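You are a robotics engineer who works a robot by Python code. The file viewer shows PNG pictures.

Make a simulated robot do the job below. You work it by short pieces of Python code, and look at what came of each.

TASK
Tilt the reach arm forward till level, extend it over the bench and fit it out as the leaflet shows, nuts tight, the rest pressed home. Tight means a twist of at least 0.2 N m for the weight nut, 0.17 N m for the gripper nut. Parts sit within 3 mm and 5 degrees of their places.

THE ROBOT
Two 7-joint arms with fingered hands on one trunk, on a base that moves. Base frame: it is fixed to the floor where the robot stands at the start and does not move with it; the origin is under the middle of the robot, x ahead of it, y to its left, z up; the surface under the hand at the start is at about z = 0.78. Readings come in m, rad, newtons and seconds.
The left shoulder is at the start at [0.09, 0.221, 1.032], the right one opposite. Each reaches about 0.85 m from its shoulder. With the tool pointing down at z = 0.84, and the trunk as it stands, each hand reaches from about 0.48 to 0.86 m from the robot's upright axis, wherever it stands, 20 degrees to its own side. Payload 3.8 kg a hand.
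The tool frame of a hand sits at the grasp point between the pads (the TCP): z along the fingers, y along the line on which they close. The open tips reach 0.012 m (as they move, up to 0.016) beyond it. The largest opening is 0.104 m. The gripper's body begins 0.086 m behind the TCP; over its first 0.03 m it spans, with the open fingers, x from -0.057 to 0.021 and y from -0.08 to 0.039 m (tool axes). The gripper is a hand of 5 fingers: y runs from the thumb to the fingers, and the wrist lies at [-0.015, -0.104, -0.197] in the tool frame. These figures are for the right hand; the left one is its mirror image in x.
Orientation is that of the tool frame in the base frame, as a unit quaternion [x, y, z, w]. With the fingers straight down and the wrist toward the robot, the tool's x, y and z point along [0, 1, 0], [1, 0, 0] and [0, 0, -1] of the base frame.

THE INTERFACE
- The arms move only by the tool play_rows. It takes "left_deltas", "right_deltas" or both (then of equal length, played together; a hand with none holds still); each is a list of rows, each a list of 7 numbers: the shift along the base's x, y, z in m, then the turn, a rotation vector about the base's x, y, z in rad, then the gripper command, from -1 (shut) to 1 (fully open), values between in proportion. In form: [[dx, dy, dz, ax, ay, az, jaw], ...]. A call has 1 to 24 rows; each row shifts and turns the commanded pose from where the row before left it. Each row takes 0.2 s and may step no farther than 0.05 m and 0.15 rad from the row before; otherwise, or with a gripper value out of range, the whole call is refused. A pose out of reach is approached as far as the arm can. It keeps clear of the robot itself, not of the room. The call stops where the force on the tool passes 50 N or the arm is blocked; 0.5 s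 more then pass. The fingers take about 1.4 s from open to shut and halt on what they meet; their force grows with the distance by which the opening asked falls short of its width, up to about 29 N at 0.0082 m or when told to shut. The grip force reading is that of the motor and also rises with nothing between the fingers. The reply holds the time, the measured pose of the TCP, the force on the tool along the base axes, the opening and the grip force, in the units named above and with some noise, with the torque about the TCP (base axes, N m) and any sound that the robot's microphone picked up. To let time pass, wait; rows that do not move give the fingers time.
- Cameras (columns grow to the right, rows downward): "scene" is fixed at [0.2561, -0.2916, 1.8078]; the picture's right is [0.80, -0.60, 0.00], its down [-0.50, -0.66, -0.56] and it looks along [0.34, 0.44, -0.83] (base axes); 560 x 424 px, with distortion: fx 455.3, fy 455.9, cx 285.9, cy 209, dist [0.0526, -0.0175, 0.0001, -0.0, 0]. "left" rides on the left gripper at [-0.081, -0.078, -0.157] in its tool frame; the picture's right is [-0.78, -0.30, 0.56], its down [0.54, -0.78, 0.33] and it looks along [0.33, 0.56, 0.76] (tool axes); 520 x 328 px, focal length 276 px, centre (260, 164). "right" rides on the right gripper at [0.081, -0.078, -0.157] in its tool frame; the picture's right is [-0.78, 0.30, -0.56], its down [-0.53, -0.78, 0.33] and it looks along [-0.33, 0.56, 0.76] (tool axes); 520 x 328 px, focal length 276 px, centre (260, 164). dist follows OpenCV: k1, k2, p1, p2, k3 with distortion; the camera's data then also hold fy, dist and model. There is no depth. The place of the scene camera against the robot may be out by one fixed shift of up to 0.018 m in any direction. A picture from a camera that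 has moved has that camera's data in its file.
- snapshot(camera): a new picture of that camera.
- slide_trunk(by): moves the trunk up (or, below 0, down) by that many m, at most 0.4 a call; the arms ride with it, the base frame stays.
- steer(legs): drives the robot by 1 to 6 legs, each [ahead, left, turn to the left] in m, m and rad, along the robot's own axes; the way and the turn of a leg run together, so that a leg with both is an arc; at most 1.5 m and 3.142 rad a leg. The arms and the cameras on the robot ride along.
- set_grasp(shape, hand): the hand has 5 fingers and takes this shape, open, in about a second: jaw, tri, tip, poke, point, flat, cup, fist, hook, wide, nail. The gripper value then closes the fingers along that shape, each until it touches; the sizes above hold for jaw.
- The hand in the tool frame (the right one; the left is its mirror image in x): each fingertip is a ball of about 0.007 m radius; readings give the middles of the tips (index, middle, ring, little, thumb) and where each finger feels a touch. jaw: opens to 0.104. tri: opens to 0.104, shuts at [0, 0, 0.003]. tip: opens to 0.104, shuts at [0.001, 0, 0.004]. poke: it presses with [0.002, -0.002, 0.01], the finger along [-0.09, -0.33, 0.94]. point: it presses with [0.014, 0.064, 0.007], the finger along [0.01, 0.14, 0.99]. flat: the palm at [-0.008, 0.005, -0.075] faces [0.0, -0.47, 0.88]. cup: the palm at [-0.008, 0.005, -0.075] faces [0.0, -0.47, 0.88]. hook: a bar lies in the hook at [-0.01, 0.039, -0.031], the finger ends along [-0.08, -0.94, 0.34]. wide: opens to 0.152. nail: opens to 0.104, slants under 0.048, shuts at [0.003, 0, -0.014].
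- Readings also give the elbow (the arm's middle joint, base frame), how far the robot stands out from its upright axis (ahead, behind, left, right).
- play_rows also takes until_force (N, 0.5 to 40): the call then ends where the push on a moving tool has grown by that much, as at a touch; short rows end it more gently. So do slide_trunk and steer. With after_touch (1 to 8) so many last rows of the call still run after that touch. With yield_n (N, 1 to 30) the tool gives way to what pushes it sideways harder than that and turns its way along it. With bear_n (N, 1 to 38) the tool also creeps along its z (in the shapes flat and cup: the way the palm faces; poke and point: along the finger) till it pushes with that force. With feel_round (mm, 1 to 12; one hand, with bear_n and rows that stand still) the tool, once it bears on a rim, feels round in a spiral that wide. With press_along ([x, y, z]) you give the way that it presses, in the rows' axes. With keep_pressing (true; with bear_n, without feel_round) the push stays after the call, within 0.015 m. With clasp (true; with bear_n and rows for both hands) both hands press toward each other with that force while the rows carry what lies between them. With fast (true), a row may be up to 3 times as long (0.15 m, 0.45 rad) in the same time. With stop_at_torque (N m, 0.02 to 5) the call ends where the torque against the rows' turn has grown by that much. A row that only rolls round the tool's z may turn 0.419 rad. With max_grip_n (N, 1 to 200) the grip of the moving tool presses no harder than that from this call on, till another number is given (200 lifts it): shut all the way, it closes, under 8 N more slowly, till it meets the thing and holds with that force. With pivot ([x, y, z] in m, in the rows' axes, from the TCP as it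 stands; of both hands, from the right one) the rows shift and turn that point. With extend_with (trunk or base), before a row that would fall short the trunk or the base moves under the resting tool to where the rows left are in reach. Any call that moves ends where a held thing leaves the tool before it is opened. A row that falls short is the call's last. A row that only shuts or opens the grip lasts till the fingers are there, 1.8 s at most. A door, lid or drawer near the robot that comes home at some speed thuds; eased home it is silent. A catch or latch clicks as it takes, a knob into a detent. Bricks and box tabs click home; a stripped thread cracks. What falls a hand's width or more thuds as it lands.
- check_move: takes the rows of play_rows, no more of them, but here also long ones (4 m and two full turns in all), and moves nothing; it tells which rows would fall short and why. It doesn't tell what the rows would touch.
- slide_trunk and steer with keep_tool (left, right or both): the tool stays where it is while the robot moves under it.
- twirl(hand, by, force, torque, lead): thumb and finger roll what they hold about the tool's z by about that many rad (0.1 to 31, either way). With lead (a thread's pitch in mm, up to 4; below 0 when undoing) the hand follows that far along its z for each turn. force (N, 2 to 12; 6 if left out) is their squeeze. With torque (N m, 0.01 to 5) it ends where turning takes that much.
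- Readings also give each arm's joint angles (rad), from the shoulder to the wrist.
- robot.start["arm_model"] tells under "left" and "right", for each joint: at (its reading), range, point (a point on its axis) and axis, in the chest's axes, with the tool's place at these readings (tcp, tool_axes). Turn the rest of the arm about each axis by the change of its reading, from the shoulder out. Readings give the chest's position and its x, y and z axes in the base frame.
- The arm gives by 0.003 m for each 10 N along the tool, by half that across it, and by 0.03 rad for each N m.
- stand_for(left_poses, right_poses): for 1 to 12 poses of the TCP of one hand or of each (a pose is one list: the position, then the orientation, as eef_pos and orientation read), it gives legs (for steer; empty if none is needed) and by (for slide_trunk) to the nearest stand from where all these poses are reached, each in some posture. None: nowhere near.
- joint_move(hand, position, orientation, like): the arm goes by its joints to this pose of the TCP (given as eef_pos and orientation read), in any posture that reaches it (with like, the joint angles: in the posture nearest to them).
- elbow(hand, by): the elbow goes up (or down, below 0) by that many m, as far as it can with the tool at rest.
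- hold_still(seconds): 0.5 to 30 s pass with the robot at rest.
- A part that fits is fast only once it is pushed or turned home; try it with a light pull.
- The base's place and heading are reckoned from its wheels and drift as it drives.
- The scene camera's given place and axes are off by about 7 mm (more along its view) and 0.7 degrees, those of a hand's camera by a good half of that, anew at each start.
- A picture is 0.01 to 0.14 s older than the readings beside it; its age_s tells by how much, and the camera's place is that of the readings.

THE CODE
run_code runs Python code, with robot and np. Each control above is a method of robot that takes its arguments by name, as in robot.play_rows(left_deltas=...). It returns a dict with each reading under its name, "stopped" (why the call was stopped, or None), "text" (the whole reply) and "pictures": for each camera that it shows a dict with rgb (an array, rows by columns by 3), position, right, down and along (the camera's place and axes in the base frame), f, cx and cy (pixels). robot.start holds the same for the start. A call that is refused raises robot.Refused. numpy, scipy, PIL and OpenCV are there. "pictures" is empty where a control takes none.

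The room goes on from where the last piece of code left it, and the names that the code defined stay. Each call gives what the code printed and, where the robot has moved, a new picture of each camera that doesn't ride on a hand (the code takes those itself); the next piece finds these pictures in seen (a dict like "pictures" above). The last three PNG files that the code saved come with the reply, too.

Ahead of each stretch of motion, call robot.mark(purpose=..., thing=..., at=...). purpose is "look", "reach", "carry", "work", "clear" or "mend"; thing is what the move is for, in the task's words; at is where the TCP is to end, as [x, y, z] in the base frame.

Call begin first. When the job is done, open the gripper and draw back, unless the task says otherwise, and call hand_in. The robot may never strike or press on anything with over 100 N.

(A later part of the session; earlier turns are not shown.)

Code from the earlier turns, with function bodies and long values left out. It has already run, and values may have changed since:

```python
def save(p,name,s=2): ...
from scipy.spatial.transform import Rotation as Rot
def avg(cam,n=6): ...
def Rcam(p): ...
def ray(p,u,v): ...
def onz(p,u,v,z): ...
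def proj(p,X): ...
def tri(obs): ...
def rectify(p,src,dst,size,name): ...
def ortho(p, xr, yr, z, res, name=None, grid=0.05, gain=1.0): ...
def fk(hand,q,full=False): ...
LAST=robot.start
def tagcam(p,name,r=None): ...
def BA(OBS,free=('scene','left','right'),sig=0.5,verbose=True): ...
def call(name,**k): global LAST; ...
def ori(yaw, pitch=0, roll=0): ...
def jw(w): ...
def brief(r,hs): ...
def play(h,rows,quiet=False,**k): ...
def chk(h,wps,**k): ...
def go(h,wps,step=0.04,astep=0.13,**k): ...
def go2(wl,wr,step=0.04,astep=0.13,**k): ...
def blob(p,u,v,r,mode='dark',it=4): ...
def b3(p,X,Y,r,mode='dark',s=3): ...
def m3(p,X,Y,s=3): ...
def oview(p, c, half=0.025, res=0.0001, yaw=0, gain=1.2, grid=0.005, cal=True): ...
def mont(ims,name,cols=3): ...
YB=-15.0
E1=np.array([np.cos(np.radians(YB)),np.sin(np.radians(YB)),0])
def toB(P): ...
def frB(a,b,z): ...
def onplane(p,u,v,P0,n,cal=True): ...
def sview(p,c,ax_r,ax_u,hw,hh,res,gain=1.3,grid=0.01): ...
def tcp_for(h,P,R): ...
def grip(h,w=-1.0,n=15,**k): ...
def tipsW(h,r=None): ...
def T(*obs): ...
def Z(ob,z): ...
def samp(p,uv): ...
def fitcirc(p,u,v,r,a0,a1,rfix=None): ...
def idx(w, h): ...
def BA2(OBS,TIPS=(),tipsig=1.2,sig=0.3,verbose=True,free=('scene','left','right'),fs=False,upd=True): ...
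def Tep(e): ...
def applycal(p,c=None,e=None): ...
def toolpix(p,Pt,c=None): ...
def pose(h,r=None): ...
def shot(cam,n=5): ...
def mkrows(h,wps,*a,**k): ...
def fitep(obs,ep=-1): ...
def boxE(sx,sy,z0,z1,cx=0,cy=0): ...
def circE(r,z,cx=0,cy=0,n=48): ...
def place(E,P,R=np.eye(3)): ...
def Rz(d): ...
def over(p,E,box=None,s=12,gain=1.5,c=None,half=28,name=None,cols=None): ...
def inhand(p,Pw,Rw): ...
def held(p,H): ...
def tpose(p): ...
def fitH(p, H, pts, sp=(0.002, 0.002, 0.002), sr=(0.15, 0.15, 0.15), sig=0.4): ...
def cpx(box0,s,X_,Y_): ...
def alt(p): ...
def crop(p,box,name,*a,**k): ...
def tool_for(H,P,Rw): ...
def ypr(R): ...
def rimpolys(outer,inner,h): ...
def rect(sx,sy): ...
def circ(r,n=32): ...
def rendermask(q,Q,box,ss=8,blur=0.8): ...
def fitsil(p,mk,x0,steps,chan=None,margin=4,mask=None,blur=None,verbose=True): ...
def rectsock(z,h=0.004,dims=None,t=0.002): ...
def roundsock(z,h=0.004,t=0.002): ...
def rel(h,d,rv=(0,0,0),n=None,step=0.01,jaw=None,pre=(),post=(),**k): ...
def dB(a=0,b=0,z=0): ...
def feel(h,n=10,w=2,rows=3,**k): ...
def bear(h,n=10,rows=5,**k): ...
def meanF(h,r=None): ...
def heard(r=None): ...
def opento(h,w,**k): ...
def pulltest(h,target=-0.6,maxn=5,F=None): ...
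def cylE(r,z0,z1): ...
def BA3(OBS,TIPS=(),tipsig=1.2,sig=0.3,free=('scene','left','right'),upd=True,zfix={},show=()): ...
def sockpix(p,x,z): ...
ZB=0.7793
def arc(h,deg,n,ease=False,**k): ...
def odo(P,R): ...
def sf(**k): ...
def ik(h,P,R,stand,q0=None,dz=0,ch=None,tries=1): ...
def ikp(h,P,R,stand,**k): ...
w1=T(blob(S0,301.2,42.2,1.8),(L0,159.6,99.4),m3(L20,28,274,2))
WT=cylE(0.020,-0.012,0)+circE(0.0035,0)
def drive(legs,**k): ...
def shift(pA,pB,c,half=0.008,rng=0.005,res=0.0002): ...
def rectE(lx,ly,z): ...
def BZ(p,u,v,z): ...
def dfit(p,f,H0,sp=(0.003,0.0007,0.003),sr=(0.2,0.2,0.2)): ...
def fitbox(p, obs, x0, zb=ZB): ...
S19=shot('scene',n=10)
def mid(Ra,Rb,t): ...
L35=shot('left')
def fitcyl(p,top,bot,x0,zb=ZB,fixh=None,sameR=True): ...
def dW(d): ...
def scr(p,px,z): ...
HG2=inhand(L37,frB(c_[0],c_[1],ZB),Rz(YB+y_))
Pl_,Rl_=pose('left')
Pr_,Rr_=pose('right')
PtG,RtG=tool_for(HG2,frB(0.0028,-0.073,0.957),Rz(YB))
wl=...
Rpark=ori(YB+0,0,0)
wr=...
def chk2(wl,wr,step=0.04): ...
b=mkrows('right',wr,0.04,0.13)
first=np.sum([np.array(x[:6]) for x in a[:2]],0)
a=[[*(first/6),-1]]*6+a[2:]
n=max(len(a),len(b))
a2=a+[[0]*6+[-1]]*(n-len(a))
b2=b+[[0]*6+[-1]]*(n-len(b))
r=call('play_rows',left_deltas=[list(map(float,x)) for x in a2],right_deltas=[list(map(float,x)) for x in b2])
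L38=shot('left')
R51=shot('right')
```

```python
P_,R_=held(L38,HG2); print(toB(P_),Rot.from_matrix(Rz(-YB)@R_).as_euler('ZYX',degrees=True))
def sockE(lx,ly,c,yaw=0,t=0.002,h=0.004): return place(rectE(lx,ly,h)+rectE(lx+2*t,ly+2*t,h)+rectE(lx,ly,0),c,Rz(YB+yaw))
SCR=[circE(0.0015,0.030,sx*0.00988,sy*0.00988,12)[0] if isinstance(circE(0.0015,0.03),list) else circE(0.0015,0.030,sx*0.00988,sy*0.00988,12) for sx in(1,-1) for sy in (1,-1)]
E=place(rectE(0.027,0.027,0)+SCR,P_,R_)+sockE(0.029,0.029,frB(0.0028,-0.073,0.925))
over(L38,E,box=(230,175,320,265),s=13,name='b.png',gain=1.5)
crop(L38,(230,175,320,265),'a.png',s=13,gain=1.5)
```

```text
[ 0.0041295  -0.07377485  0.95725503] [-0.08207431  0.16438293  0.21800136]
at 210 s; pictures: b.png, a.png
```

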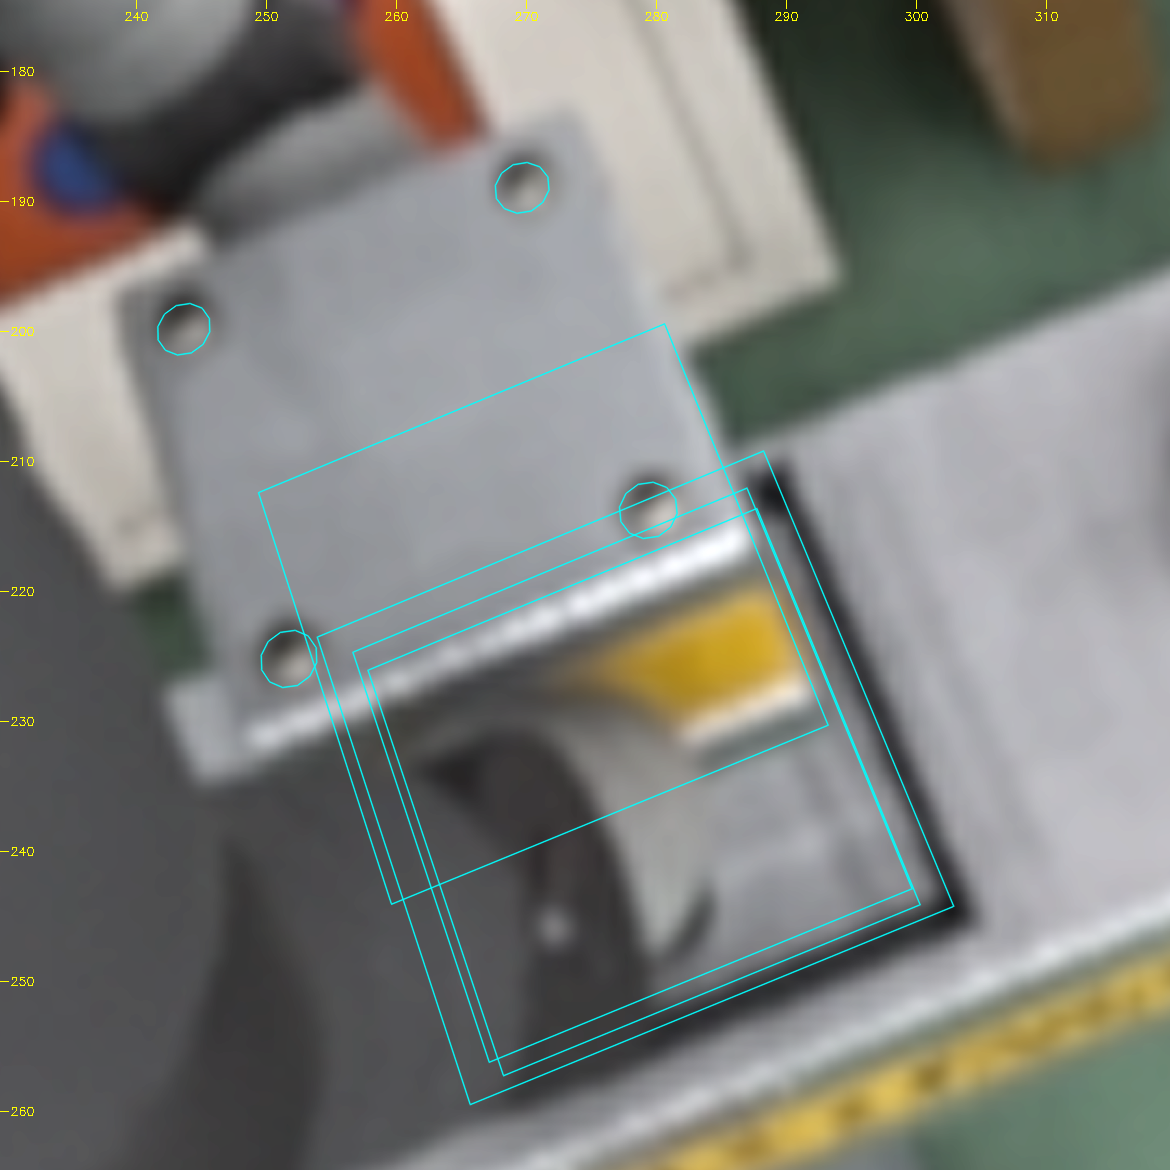

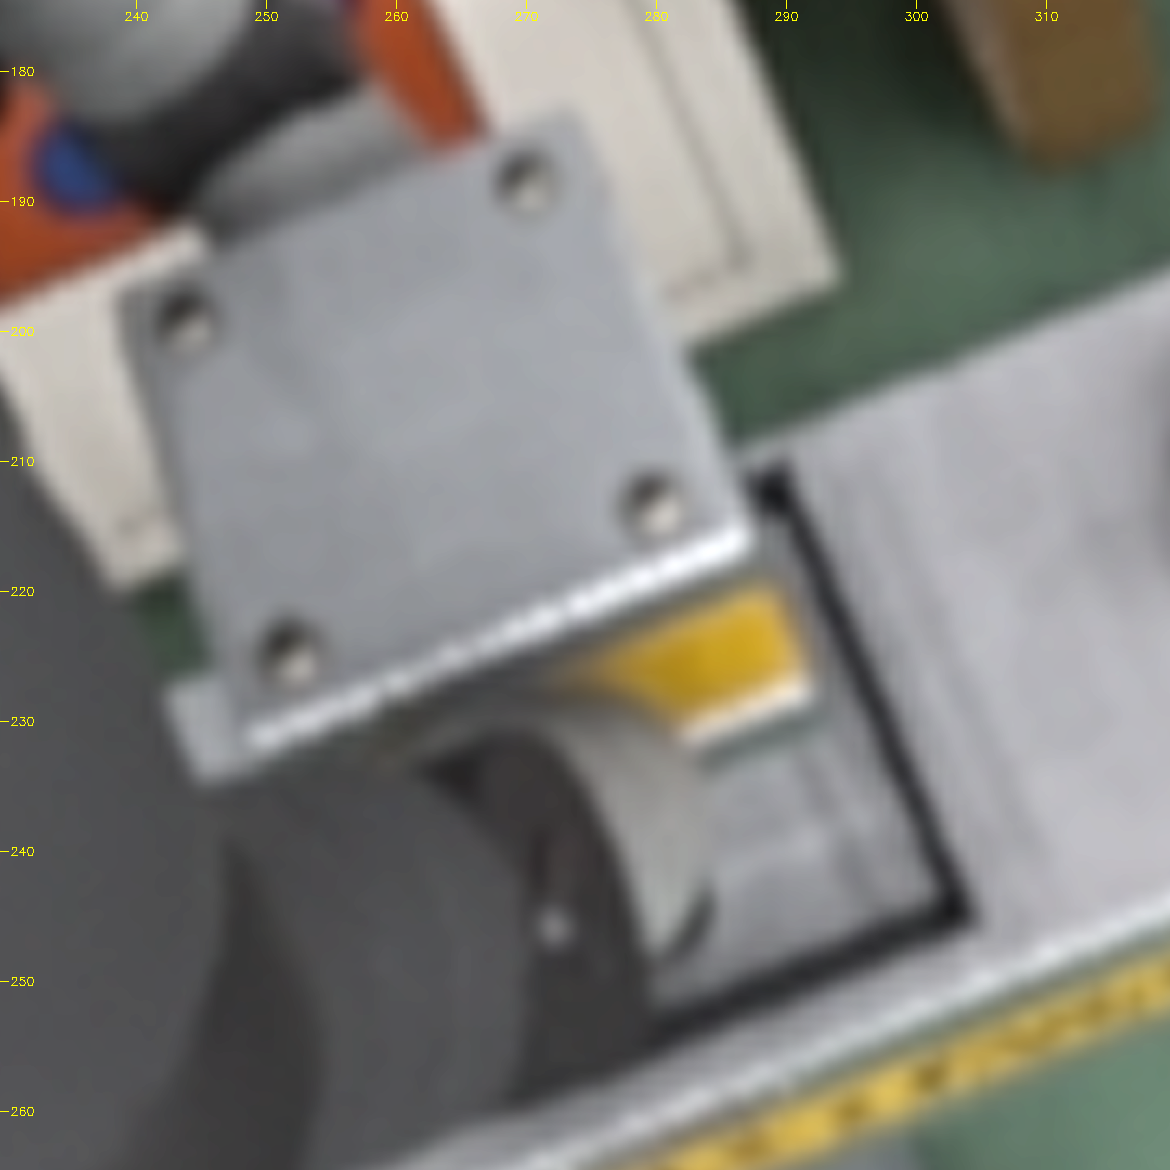

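```python
def darkline(p,c,d,half=0.004,along=0.006,z=0.927,sign=-1):
    # profile across direction d (B unit 2-vector) about point c (B a,b), averaged along the line; returns offset of the extremum's centroid
    pc=applycal(p); g=p['rgbf'].mean(2) if 'rgbf' in p else p['rgb'].mean(2)
    from scipy.ndimage import map_coordinates
    d=np.array(d,float); t=np.array([-d[1],d[0]])
    s=np.linspace(-half,half,81); pr=[]
    for x in s:
        q=np.array([proj(pc,frB(*(np.array(c)+d*x+t*y),z)) for y in np.linspace(-along,along,13)])
        pr.append(map_coordinates(g,[q[:,1],q[:,0]],order=1).mean())
    pr=np.array(pr)*(-sign); base=min(pr[:8].mean(),pr[-8:].mean()); lv=(pr.min()+base)/2
    i=np.where(pr<lv)[0]
    return np.round((np.dot(c,d)+np.array([s[i[0]],s[i[-1]],(s[i[0]]+s[i[-1]])/2]))*1000,2)
print('right wall',darkline(L38,(0.002,-0.0895),(0,1)))
print('front wall',darkline(L38,(-0.0135,-0.080),(1,0),along=0.005))
print('back wall',darkline(L38,(0.0175,-0.0878),(1,0),along=0.0003))
print('pin',BZ(L38,*blob(L38,1005/3,627/3,10,'dark')[:2],0.94) if False else '')
print(toB(P_)*1000)
```

```text
right wall [-90.7 -88.5 -89.6]
front wall [-14.8 -12.2 -13.5]
back wall [15.7 18.3 17. ]
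pin 
[  4.12949882 -73.77484673 957.25503212]
at 210 s; pictures: none, as the robot has not moved
```

```python
robot.mark(purpose='carry',thing='gearbox',at=[float(x) for x in pose('left')[0]+dB(-0.0024,-0.0005,-0.025)])
rel('left',dB(-0.0024,-0.00055,-0.025),n=3)
L39=shot('left')
P_,R_=held(L39,HG2); print(toB(P_)*1000,Rot.from_matrix(Rz(-YB)@R_).as_euler('ZYX',degrees=True))
print('right wall',darkline(L39,(-0.008,-0.0895),(0,1),along=0.003))
print('front wall',darkline(L39,(-0.0135,-0.085),(1,0),along=0.002))
E=place(rectE(0.027,0.027,0)+SCR,P_,R_)+sockE(0.0285,0.0285,frB(0.00175,-0.07435,0.925))
over(L39,E,box=(230,175,320,265),s=13,name='b.png',gain=1.5)
crop(L39,(230,175,320,265),'a.png',s=13,gain=1.5)
```

```text
left p [0.744  0.223  0.9521] F [0.6, 0.4, -0.6] T [0.02, 0.01, -0.02] w 0.0213 gf 13.7 q [1.993, -0.03, -1.415, 1.449, 1.059, -1.375, 1.614]
stopped: None | time_s: 210.7 | left_touch: [[0.0001, 0.0129, 0.0036], -, -, -, [0.0004, -0.014, 0.0031]] | right_touch: [[0.0011, 0.0124, 0.0033], -, -, -, [0.0013, -0.0114, 0.0032]] | left joints allow a turn about the tool's z of: [2.269, -0.873]
[  2.27829927 -73.88301656 933.49065592] [-0.12920728  0.11264709  0.12289766]
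right wall [-90.4 -88.  -89.2]
front wall [-14.2  -11.9  -13.05]
at 211 s; pictures: scene, b.png, a.png
```

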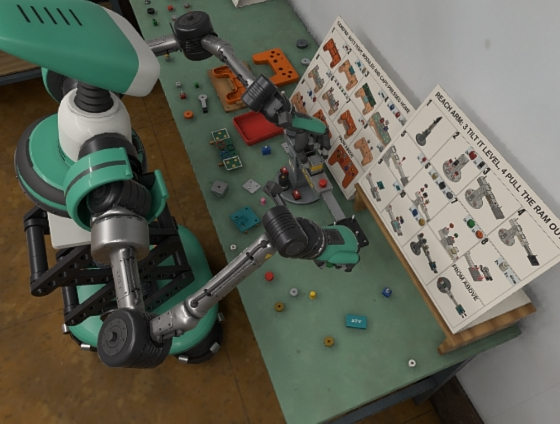

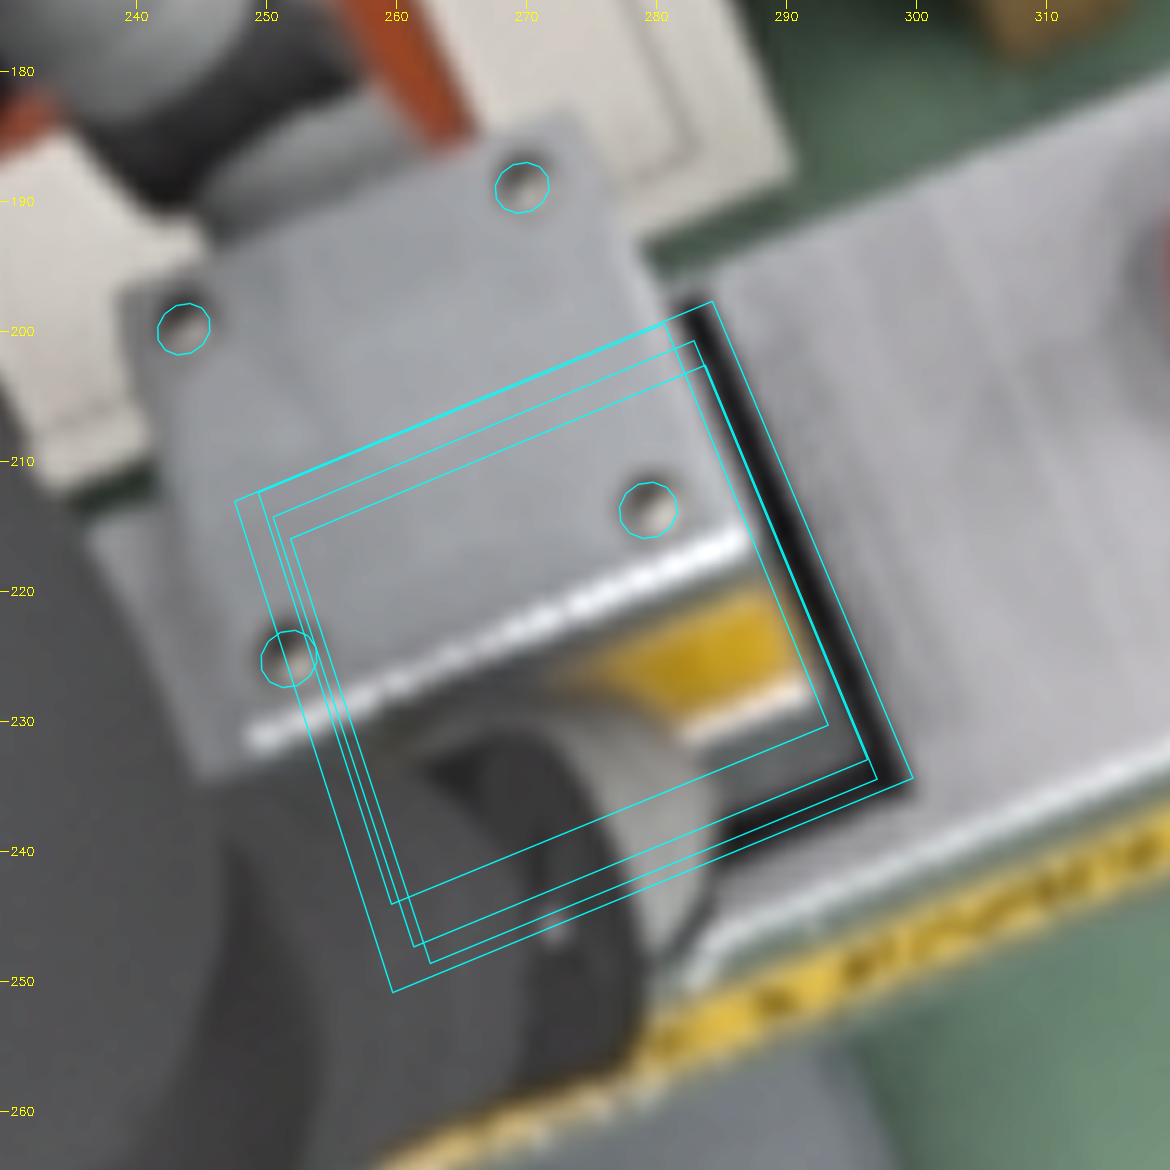

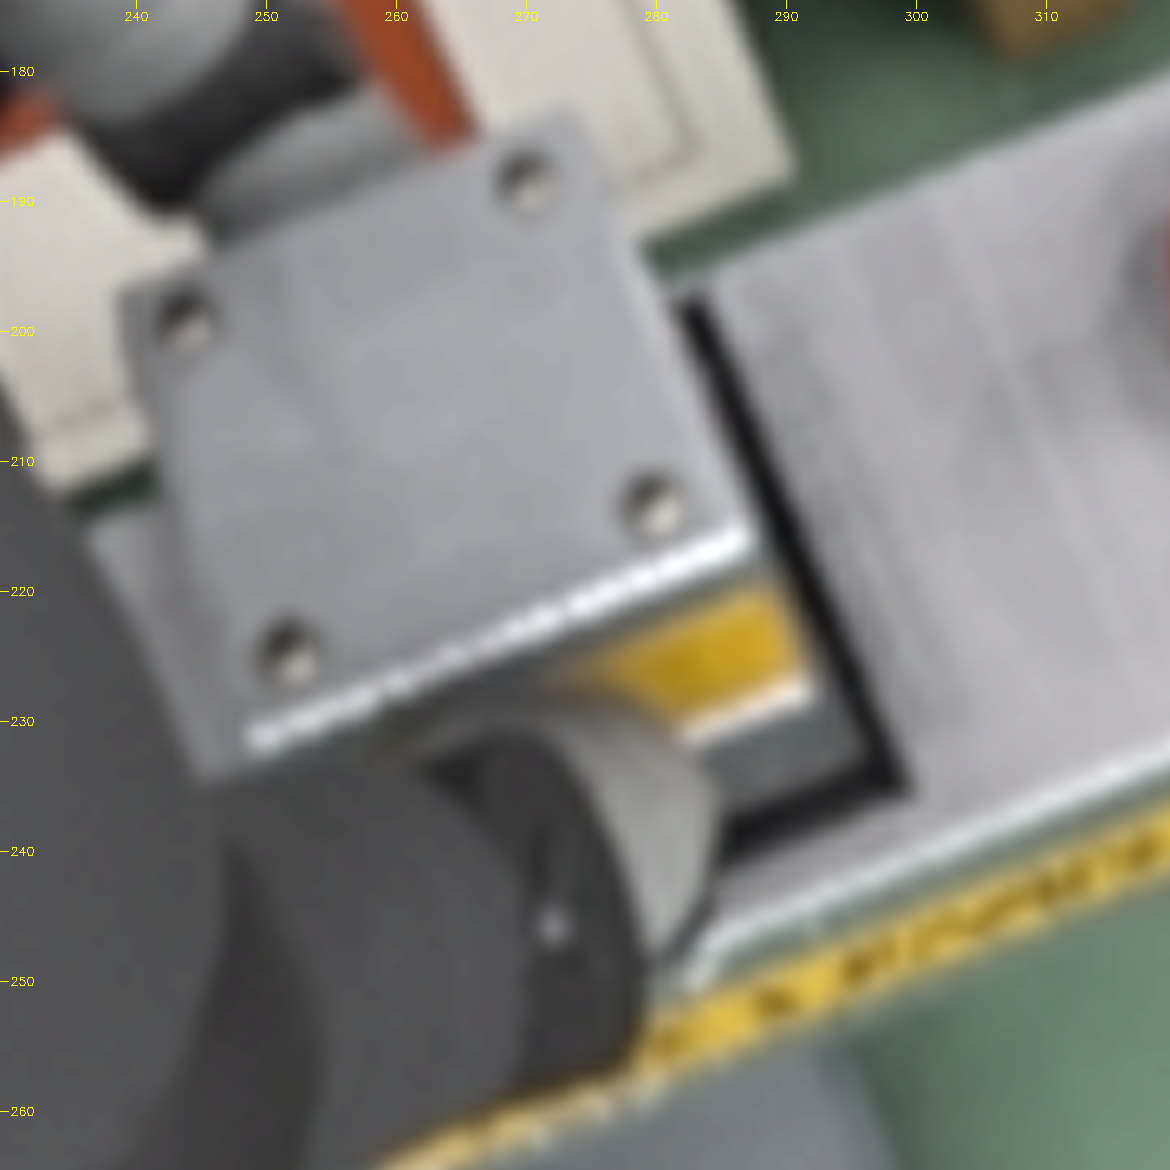

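```python
robot.mark(purpose='work',thing='gearbox',at=[float(x) for x in pose('left')[0]+dB(0,0,-0.0085)])
r=rel('left',dB(0,0,-0.014),n=6,until_force=9)
print(heard())
L40=shot('left')
P_,R_=held(L40,HG2); print(toB(P_)*1000)
crop(L40,(230,175,320,265),'a.png',s=10,gain=1.5)
```

```text
left p [0.7442 0.2227 0.9439] F [0.1, -0.1, 8.1] T [-0.01, -0.02, 0.01] w 0.0213 gf 13.8 q [1.974, -0.026, -1.428, 1.461, 1.037, -1.363, 1.627]
stopped: None | time_s: 212.1 | left_touch: [[0.0001, 0.0125, 0.0039], -, -, -, [0.0002, -0.0145, 0.0035]] | right_touch: [[0.0008, 0.0122, 0.0033], -, -, -, [0.002, -0.012, 0.0026]] | left joints allow a turn about the tool's z of: [2.269, -0.873] | heard: snap
['heard: snap']
[  1.7894149  -73.07498029 923.71736921]
at 212 s; pictures: scene, a.png
```

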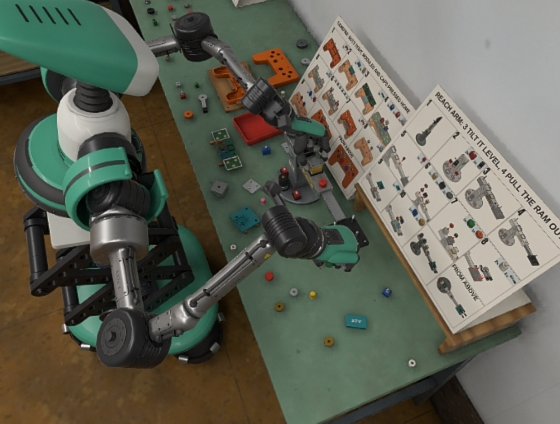

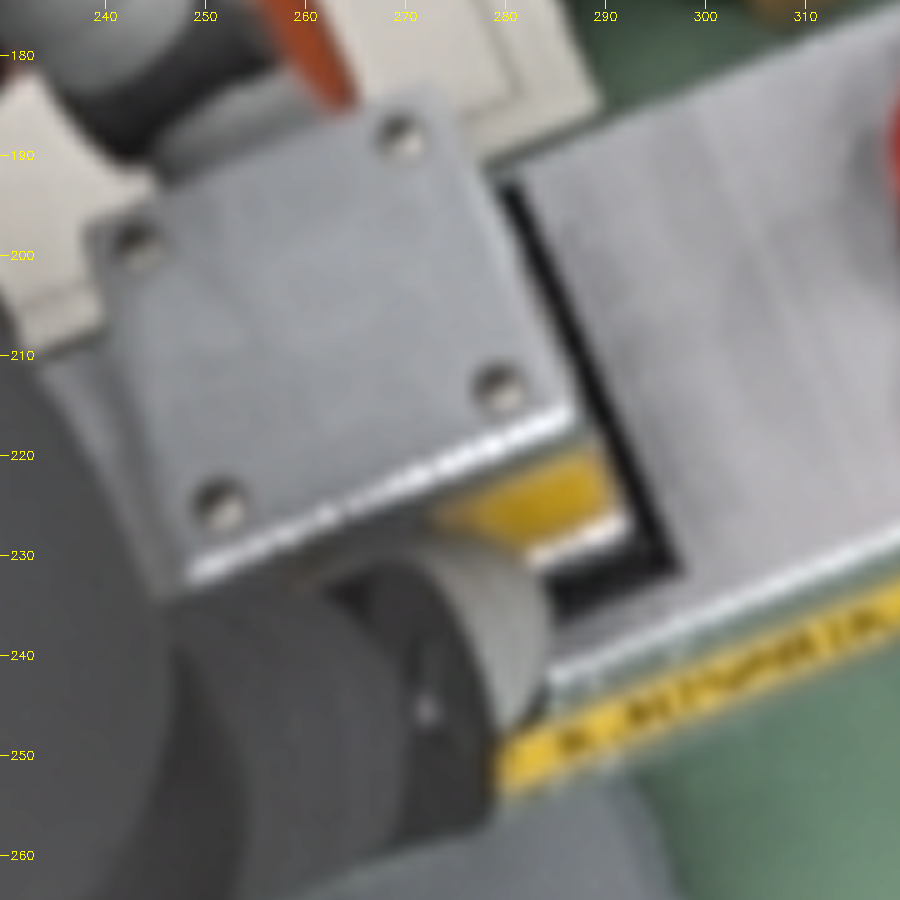

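```python
pulltest('left',target=-1.1,maxn=4)
for uv in [(780/3,491/3),(1030/3,464/3),(100/3,588/3)]: print('wall',BZ(L35,*uv,ZB))
print(BZ(S19,301.5,42.5,ZB+0.012), w1, toB(w1) if len(w1)==3 else '')
```

```text
0.0032 [0.7475, 0.2272, 0.9443] [-0.26  0.2   2.39] [0.0, 0.3, 2.8] 13.8 []
0.0043 [0.7475, 0.2271, 0.9444] [-0.22  0.    1.43] [0.2, 0.1, 1.4] 14.0 []
0.0051 [0.7466, 0.2262, 0.9449] [-0.52  0.46 -0.45] [-0.3, 0.8, -1.2] 14.1 []
0.0055 [0.7466, 0.2262, 0.945] [-0.87  1.25 -1.13] [-1.4, 1.3, -0.8] 13.4 []
wall [299.4 391.  779.3]
wall [296.4 303.  779.3]
wall [297.8 702.9 779.3]
[246.7 560.  791.3] [1.14472406 0.77304441 0.79003095] [0.24754679 0.56396685 0.79003095]
at 215 s; pictures: scene
```

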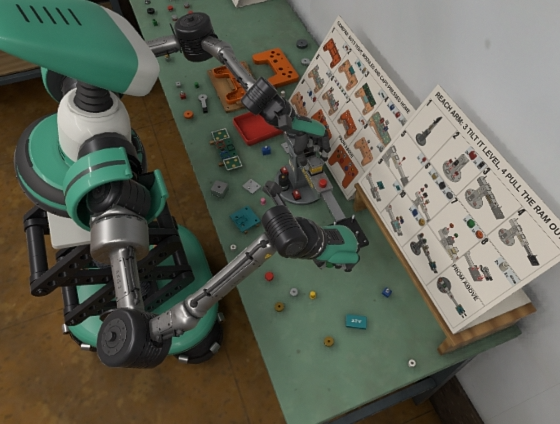

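```python
Pl_,Rl_=pose('left')
RW=ori(YB+52,0,-12)
wc=frB(0.247,0.562,ZB)
PWh=tcp_for('left',wc+[0,0,0.06],RW)
wl=[(Pl_+[0,0,0.06],Rl_,jw(0.042)),(frB(-0.01,0.17,1.02),mid(Rl_,RW,0.3),jw(0.048)),(frB(0.08,0.45,0.95),mid(Rl_,RW,0.75),jw(0.054)),(PWh-E1*0.01,RW,jw(0.054))]
print(len(mkrows('left',wl,0.045,0.13)))
print(robot.check_move(left_deltas=mkrows('left',wl,0.045,0.13))['text'][:600])
print(ikp('left',PWh-[0,0,0.05],RW,(-0.532,0.15,0)))
```

```text
20
every row is in reach
left fingertips at the last pose, as now bent (base frame): [[1.151, 0.789, 0.838], [1.123, 0.793, 0.897], [1.11, 0.807, 0.9], [1.102, 0.816, 0.902], [1.122, 0.767, 0.839]]
left [0.246 0.563 0.793] err 0.0 [ 1.54  0.58 -0.96  0.74  0.62 -1.15  1.12] elbow [-0.19  0.51  0.97]
[ 1.543287    0.57703411 -0.96100934  0.74417107  0.61690493 -1.15046927
  1.12238288]
at 215 s; pictures: scene
```

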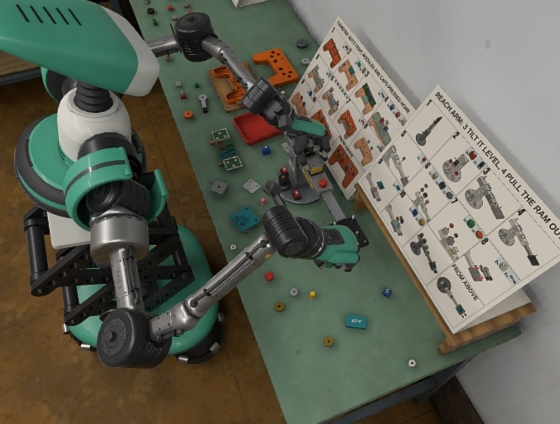

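```python
robot.mark(purpose='clear',thing='gearbox',at=[float(x) for x in wl[0][0]])
opento('left',0.042)
robot.mark(purpose='reach',thing='weight',at=[float(x) for x in wl[-1][0]])
go('left',wl,step=0.045)
L41=shot('left'); S21=shot('scene')
save(L41,'a.png',3)
crop(S21,(260,0,380,200),'b.png',s=6,gain=1.3)
```

```text
left p [0.7434 0.2217 0.9452] F [-0.7, 0.9, 0.3] T [0.01, -0.03, -0.01] w 0.0416 gf 0.1 q [1.976, -0.028, -1.424, 1.454, 1.042, -1.37, 1.621]
stopped: None | time_s: 216.8 | left_mean force: [-0.27, 0.25, -0.17] | right_mean force: [0.01, -0.01, -0.28] | right_touch: [[0.0007, 0.0121, 0.0038], -, -, -, [0.0009, -0.0121, 0.0034]] | left joints allow a turn about the tool's z of: [2.269, -0.873]
left p [1.1315 0.7764 0.8413] F [0.6, -0.9, 0.0] T [0.01, 0.01, 0.0] w 0.0528 gf 0.0 q [1.761, 0.684, -1.368, 0.829, 0.93, -1.155, 1.199]
stopped: None | time_s: 221.3 | right_touch: [[0.001, 0.0116, 0.0034], -, -, -, [0.001, -0.0125, 0.0027]] | left joints allow a turn about the tool's z of: [1.222, -0.349]
at 221 s; pictures: scene, a.png, b.png
```

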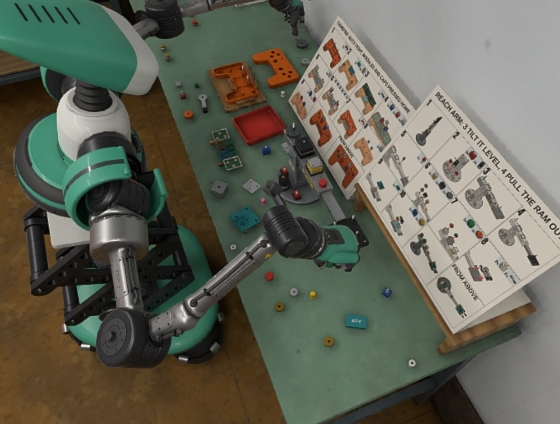

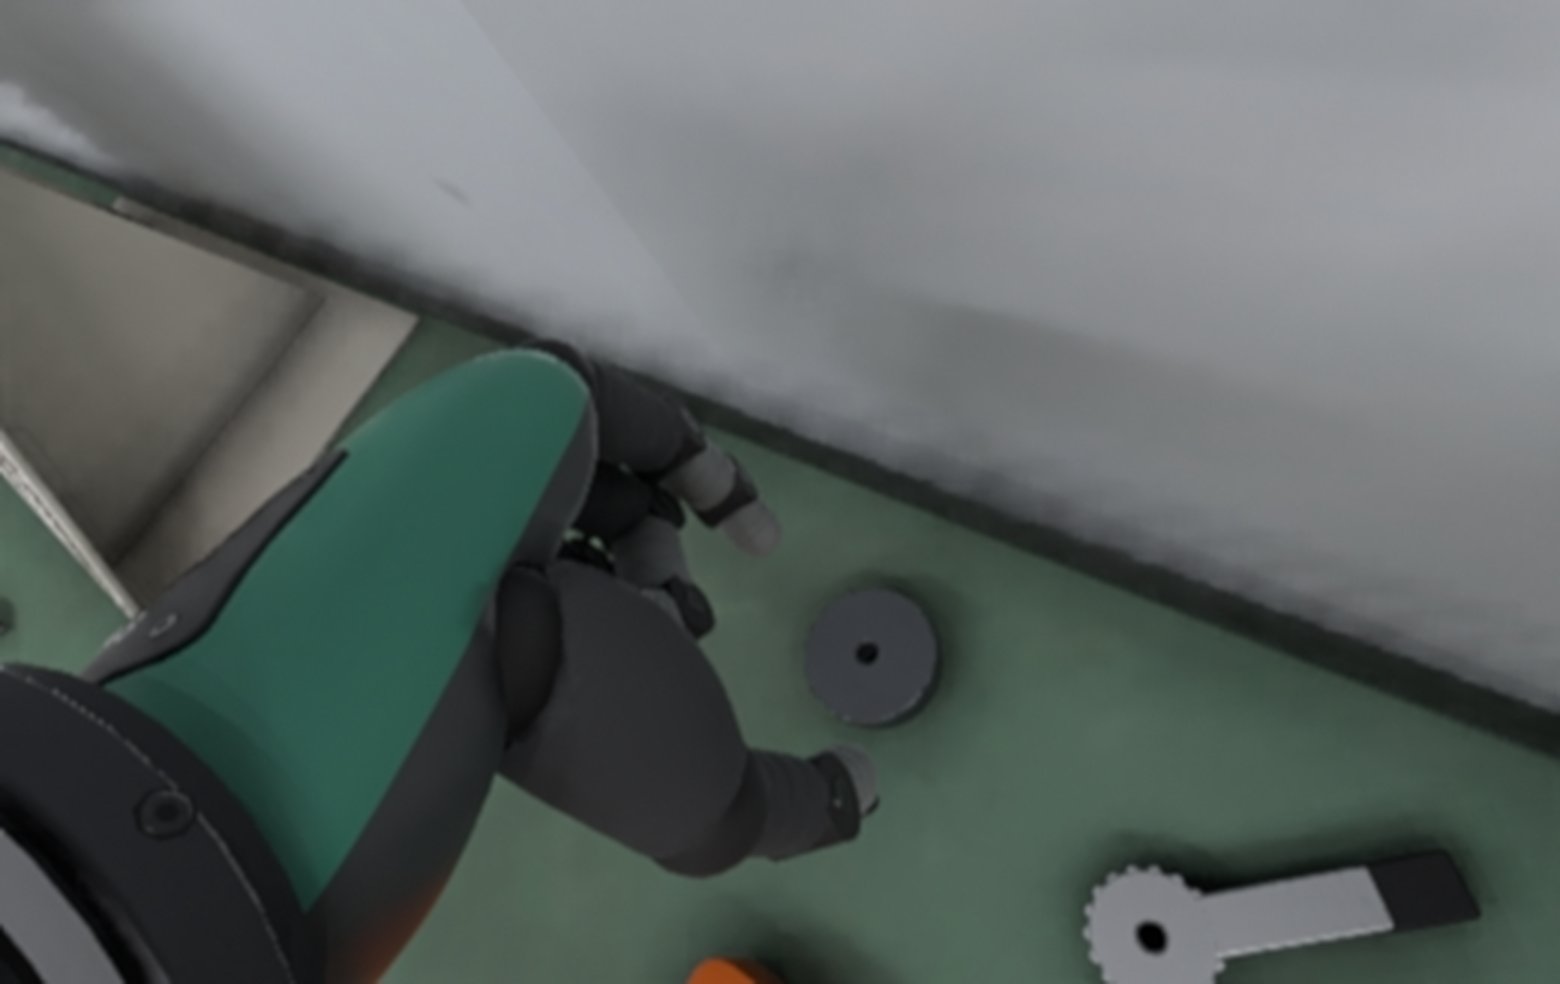

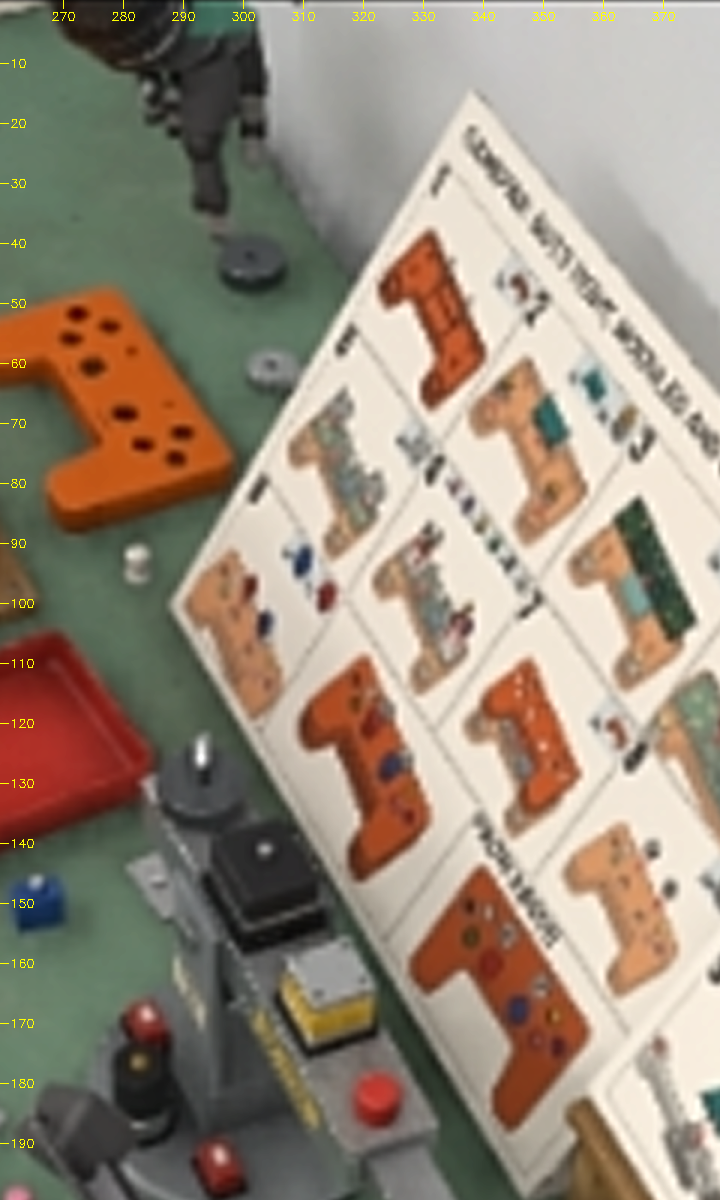

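```python
uv=b3(L41,867,653,6); print(uv)
wc2=onz(applycal(L41),uv[-2],uv[-1],ZB+0.012); print(toB(wc2))
print('wall dark line',BZ(L41,1100/3,578/3,ZB),BZ(L41,1100/3,556/3,ZB))
a=oview(L41,wc2,half=0.03,res=0.0001,yaw=YB)
j=onz(applycal(L41),1151/3-.33,936/3-.33,ZB+0.008); print(toB(j))
b=oview(L41,frB(0.24,0.452,ZB+0.008),half=0.05,res=0.0001,yaw=YB,gain=1.5)
mont([a],'a.png',1); mont([b],'b.png',1)
```

```text
({'position': array([1.102 , 0.6961, 1.0128]), 'right': array([ 0.2904, -0.8776, -0.3815]), 'down': array([-0.8939, -0.1066, -0.4354]), 'along': array([ 0.3414,  0.4674, -0.8155]), 'f': 275.6, 'cx': 260.0, 'cy': 164.0, 'age_s': 0.04, 'rgb': array([[[111, 112, 112],
        [111, 112, 112],
        [111, 112, 111],
        ...,
        [156, 158, 162],
        [156, 158, 162],
        [157, 158, 163]],

       [[111, 112, 112],
        [111, 111, 111],
        [111, 112, 112],
        ...,
        [155, 157, 162],
        [155, 157, 162],
        [156, 158, 162]],

       [[111, 112, 112],
        [111, 111, 111],
        [111, 111, 111],
        ...,
        [154, 157, 161],
        [155, 157, 162],
        [155, 157, 162]],

       ...,

       [[ 17,  18,  19],
        [ 18,  19,  21],
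        [ 18,  19,  21],
        ...,
        [ 73,  91,  80],
        [ 73,  92,  80],
        [ 74,  92,  81]],

       [[ 18,  19,  22],
        [ 18,  19,  21],
        [ 18,  19,  21],
        ...,
        [ 73,  92,  80],
        [ 73,  91,  80],
        [ 73,  91,  80]],

       [[ 18,  19,  22],
        [ 18,  19,  21],
        [ 18,  20,  22],
        ...,
        [ 74,  91,  80],
        [ 74,  92,  80],
        [ 72,  91,  79]]], shape=(328, 520, 3), dtype=uint8), 'rgbf': array([[[111. , 112.4, 112.4],
        [111.2, 112. , 112. ],
        [111. , 112. , 111.4],
        ...,
        [155.6, 157.6, 162. ],
        [155.8, 157.6, 162.2],
        [156.6, 158. , 162.6]],

       [[110.8, 112. , 111.8],
        [110.8, 111.4, 111.4],
        [111. , 111.8, 111.8],
        ...,
        [155.2, 157. , 161.8],
        [155.4, 157.2, 162. ],
        [155.8, 158. , 162.4]],

       [[111.4, 112.2, 112. ],
        [110.8, 111.4, 111.4],
        [110.6, 111.4, 110.8],
        ...,
        [154.4, 156.8, 161.4],
        [155. , 157. , 161.6],
        [155.2, 157.4, 161.8]],

       ...,

       [[ 17. ,  17.6,  19.4],
        [ 18. ,  18.6,  21.2],
        [ 17.8,  18.8,  21. ],
        ...,
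        [ 72.8,  91.2,  79.6],
        [ 73.2,  92. ,  80.2],
        [ 73.6,  91.8,  80.6]],

       [[ 18.4,  19.4,  21.6],
        [ 18. ,  19. ,  21.2],
        [ 18. ,  18.8,  21.4],
        ...,
        [ 73.4,  91.6,  80.4],
        [ 73.2,  91.2,  80. ],
        [ 73.2,  91.4,  80. ]],

       [[ 18.2,  19.2,  21.8],
        [ 18. ,  19. ,  21.2],
        [ 18.4,  19.6,  21.6],
        ...,
        [ 73.6,  91.2,  80.2],
        [ 73.8,  91.6,  80.4],
        [ 72.4,  90.6,  79. ]]], shape=(328, 520, 3)), 'cam': 'left', 'tp': array([1.1356, 0.7802, 0.8413]), 'tR': array([[-0.5868007 ,  0.80011186,  0.12444258],
       [ 0.78208666,  0.59984819, -0.16888636],
       [-0.20977464, -0.00177775, -0.97774815]]), 'raw': (array([1.102 , 0.6961, 1.0128]), array([[ 0.29041136, -0.87758702, -0.3814476 ],
       [-0.89392402, -0.1065857 , -0.43536115],
       [ 0.34141043,  0.467419  , -0.81544981]])), 'ep': 3, 'tips': array([[ 0.0002,  0.0335,  0.0045],
       [ 0.0092, -0.0043, -0.0471],
       [ 0.0251, -0.0073, -0.0546],
       [ 0.0358, -0.0089, -0.0618],
       [-0.0007, -0.0351,  0.0032]])}, 288.59414437958037, 217.42890110432754)
[0.24561882 0.56488447 0.7913    ]
wall dark line [297.2 518.3 779.3] [303.4 521.  779.3]
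[0.21918842 0.47242216 0.7873    ]
at 221 s; pictures: a.png, b.png
```

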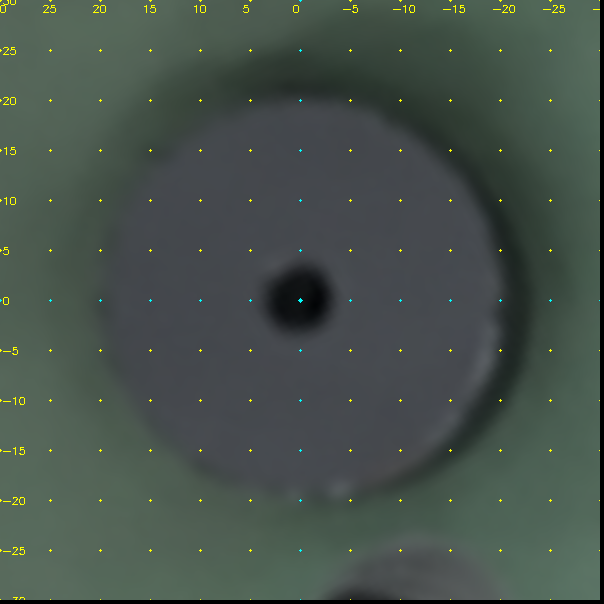

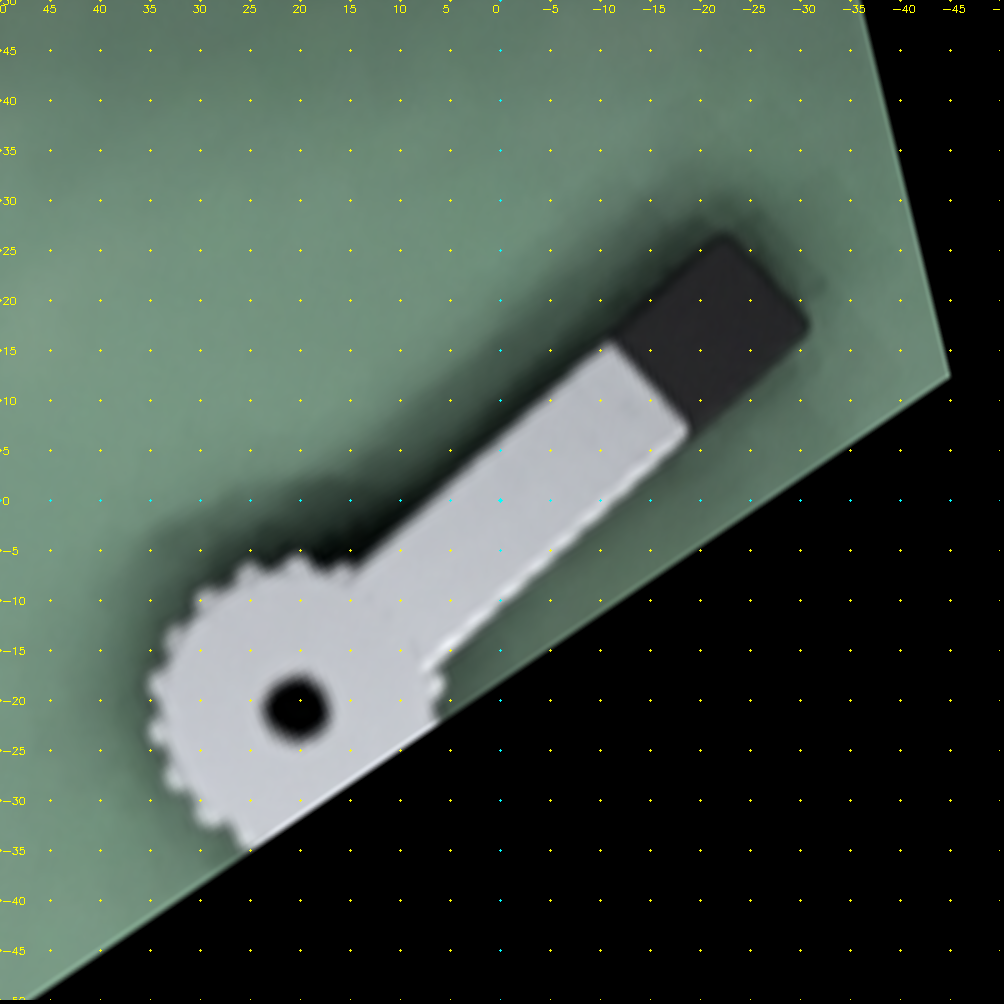

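```python
wc=frB(0.2458,0.5650,ZB)
Pg=tcp_for('left',wc+[0,0,0.0095],RW); Pg[2]=ZB+0.0145
robot.mark(purpose='reach',thing='weight',at=[float(x) for x in Pg])
go('left',[(Pg+[0,0,0.02],RW,jw(0.054)),(Pg,RW,jw(0.054))],step=0.012)
L42=shot('left')
pc=applycal(L42); uv=proj(pc,wc+[0,0,0.012]); uv=blob(L42,uv[0],uv[1],7); print(uv)
w3=onz(pc,uv[-2],uv[-1],ZB+0.012); print(toB(w3))
print('pinch pt in tool',np.round(inhand(L42,w3-[0,0,0.0025],np.eye(3))[0]*1000,1), tpose(L42)[0][2]-ZB, LAST['left_fingertips'])
over(L42,place(WT,w3-[0,0,0.012]),box=(215,160,315,260),s=9,name='a.png')
```

```text
left p [1.1448 0.7755 0.796 ] F [-0.7, 0.3, 0.4] T [-0.01, -0.01, 0.01] w 0.0528 gf 0.0 q [1.691, 0.599, -1.36, 0.677, 0.911, -1.045, 1.18]
stopped: None | time_s: 222.9 | right_touch: [[0.0007, 0.0122, 0.0038], -, -, -, [0.0013, -0.012, 0.0033]] | left joints allow a turn about the tool's z of: [1.047, -0.175]
({'position': array([1.1134, 0.6949, 0.9637]), 'right': array([ 0.2929, -0.8757, -0.3837]), 'down': array([-0.8924, -0.1063, -0.4385]), 'along': array([ 0.3432,  0.4709, -0.8127]), 'f': 275.6, 'cx': 260.0, 'cy': 164.0, 'age_s': 0.022, 'rgb': array([[[119, 121, 121],
        [120, 120, 121],
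        [119, 120, 121],
        ...,
        [155, 156, 159],
        [154, 156, 159],
        [154, 156, 159]],

       [[119, 120, 120],
        [119, 120, 120],
        [119, 120, 120],
        ...,
        [155, 156, 159],
        [154, 156, 159],
        [154, 156, 158]],

       [[118, 119, 119],
        [118, 120, 119],
        [117, 119, 119],
        ...,
        [153, 155, 158],
        [154, 155, 158],
        [154, 155, 157]],

       ...,

       [[ 17,  18,  19],
        [ 17,  17,  20],
        [ 17,  18,  20],
        ...,
        [ 26,  26,  27],
        [ 25,  25,  27],
        [ 24,  25,  26]],

       [[ 17,  18,  20],
        [ 17,  18,  20],
        [ 17,  18,  20],
        ...,
        [ 25,  26,  27],
        [ 26,  26,  28],
        [ 26,  26,  27]],

       [[ 18,  18,  20],
        [ 18,  19,  20],
        [ 17,  19,  21],
        ...,
        [ 26,  26,  28],
        [ 26,  26,  28],
        [ 26,  27,  27]]], shape=(328, 520, 3), dtype=uint8), 'rgbf': array([[[119.4, 120.8, 120.6],
        [119.6, 120.4, 120.8],
        [119.2, 120.4, 120.6],
        ...,
        [154.6, 155.8, 158.8],
        [154.4, 155.8, 158.8],
        [154.4, 156. , 158.8]],

       [[118.6, 120. , 119.8],
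        [118.6, 119.8, 120.2],
        [118.6, 119.6, 120. ],
        ...,
        [154.8, 156.2, 158.8],
        [154.2, 155.6, 158.6],
        [154.2, 155.6, 158.4]],

       [[117.8, 118.6, 118.6],
        [118. , 119.8, 119.4],
        [117.4, 119. , 118.8],
        ...,
        [153.4, 154.6, 157.8],
        [154.2, 155.4, 157.8],
        [154. , 154.8, 157.4]],

       ...,

       [[ 17. ,  17.6,  19.4],
        [ 16.8,  17.4,  19.8],
        [ 16.8,  17.8,  20.4],
        ...,
        [ 25.6,  25.8,  26.8],
        [ 25. ,  25.4,  26.8],
        [ 24.4,  24.8,  26.2]],

       [[ 17.4,  18.2,  19.8],
        [ 17.2,  18. ,  20. ],
        [ 17.2,  18.2,  20.4],
        ...,
        [ 25.4,  26. ,  27.4],
        [ 26. ,  26.4,  28. ],
        [ 25.8,  25.8,  27.2]],

       [[ 18. ,  18. ,  20. ],
        [ 18.2,  18.6,  20.4],
        [ 17.4,  18.6,  20.8],
        ...,
        [ 26. ,  26. ,  27.6],
        [ 26. ,  26.4,  27.6],
        [ 26.4,  26.6,  27.4]]], shape=(328, 520, 3)), 'cam': 'left', 'tp': array([1.1489, 0.7792, 0.796 ]), 'tR': array([[-0.59027332,  0.79721142,  0.126615  ],
       [ 0.77993411,  0.6036988 , -0.16507739],
       [-0.2080389 ,  0.00131058, -0.97811967]]), 'raw': (array([1.1134, 0.6949, 0.9637]), array([[ 0.2929015 , -0.87575823, -0.38373979],
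       [-0.89241842, -0.10633123, -0.4385009 ],
       [ 0.34321725,  0.47089403, -0.81268736]])), 'ep': 3, 'tips': array([[ 0.0002,  0.0335,  0.0045],
       [ 0.0092, -0.0043, -0.0471],
       [ 0.0251, -0.0073, -0.0546],
       [ 0.0358, -0.0089, -0.0618],
       [-0.0007, -0.0351,  0.0032]])}, 264.52825669628544, 214.84416468259724)
[0.24538339 0.56457159 0.7913    ]
pinch pt in tool [ 0.8 -2.   5.7] 0.015222654680757008 [[0.0002, 0.0335, 0.0045], [0.0092, -0.0043, -0.0471], [0.0251, -0.0073, -0.0546], [0.0358, -0.0089, -0.0618], [-0.0007, -0.0351, 0.0032]]
at 223 s; pictures: scene, a.png
```

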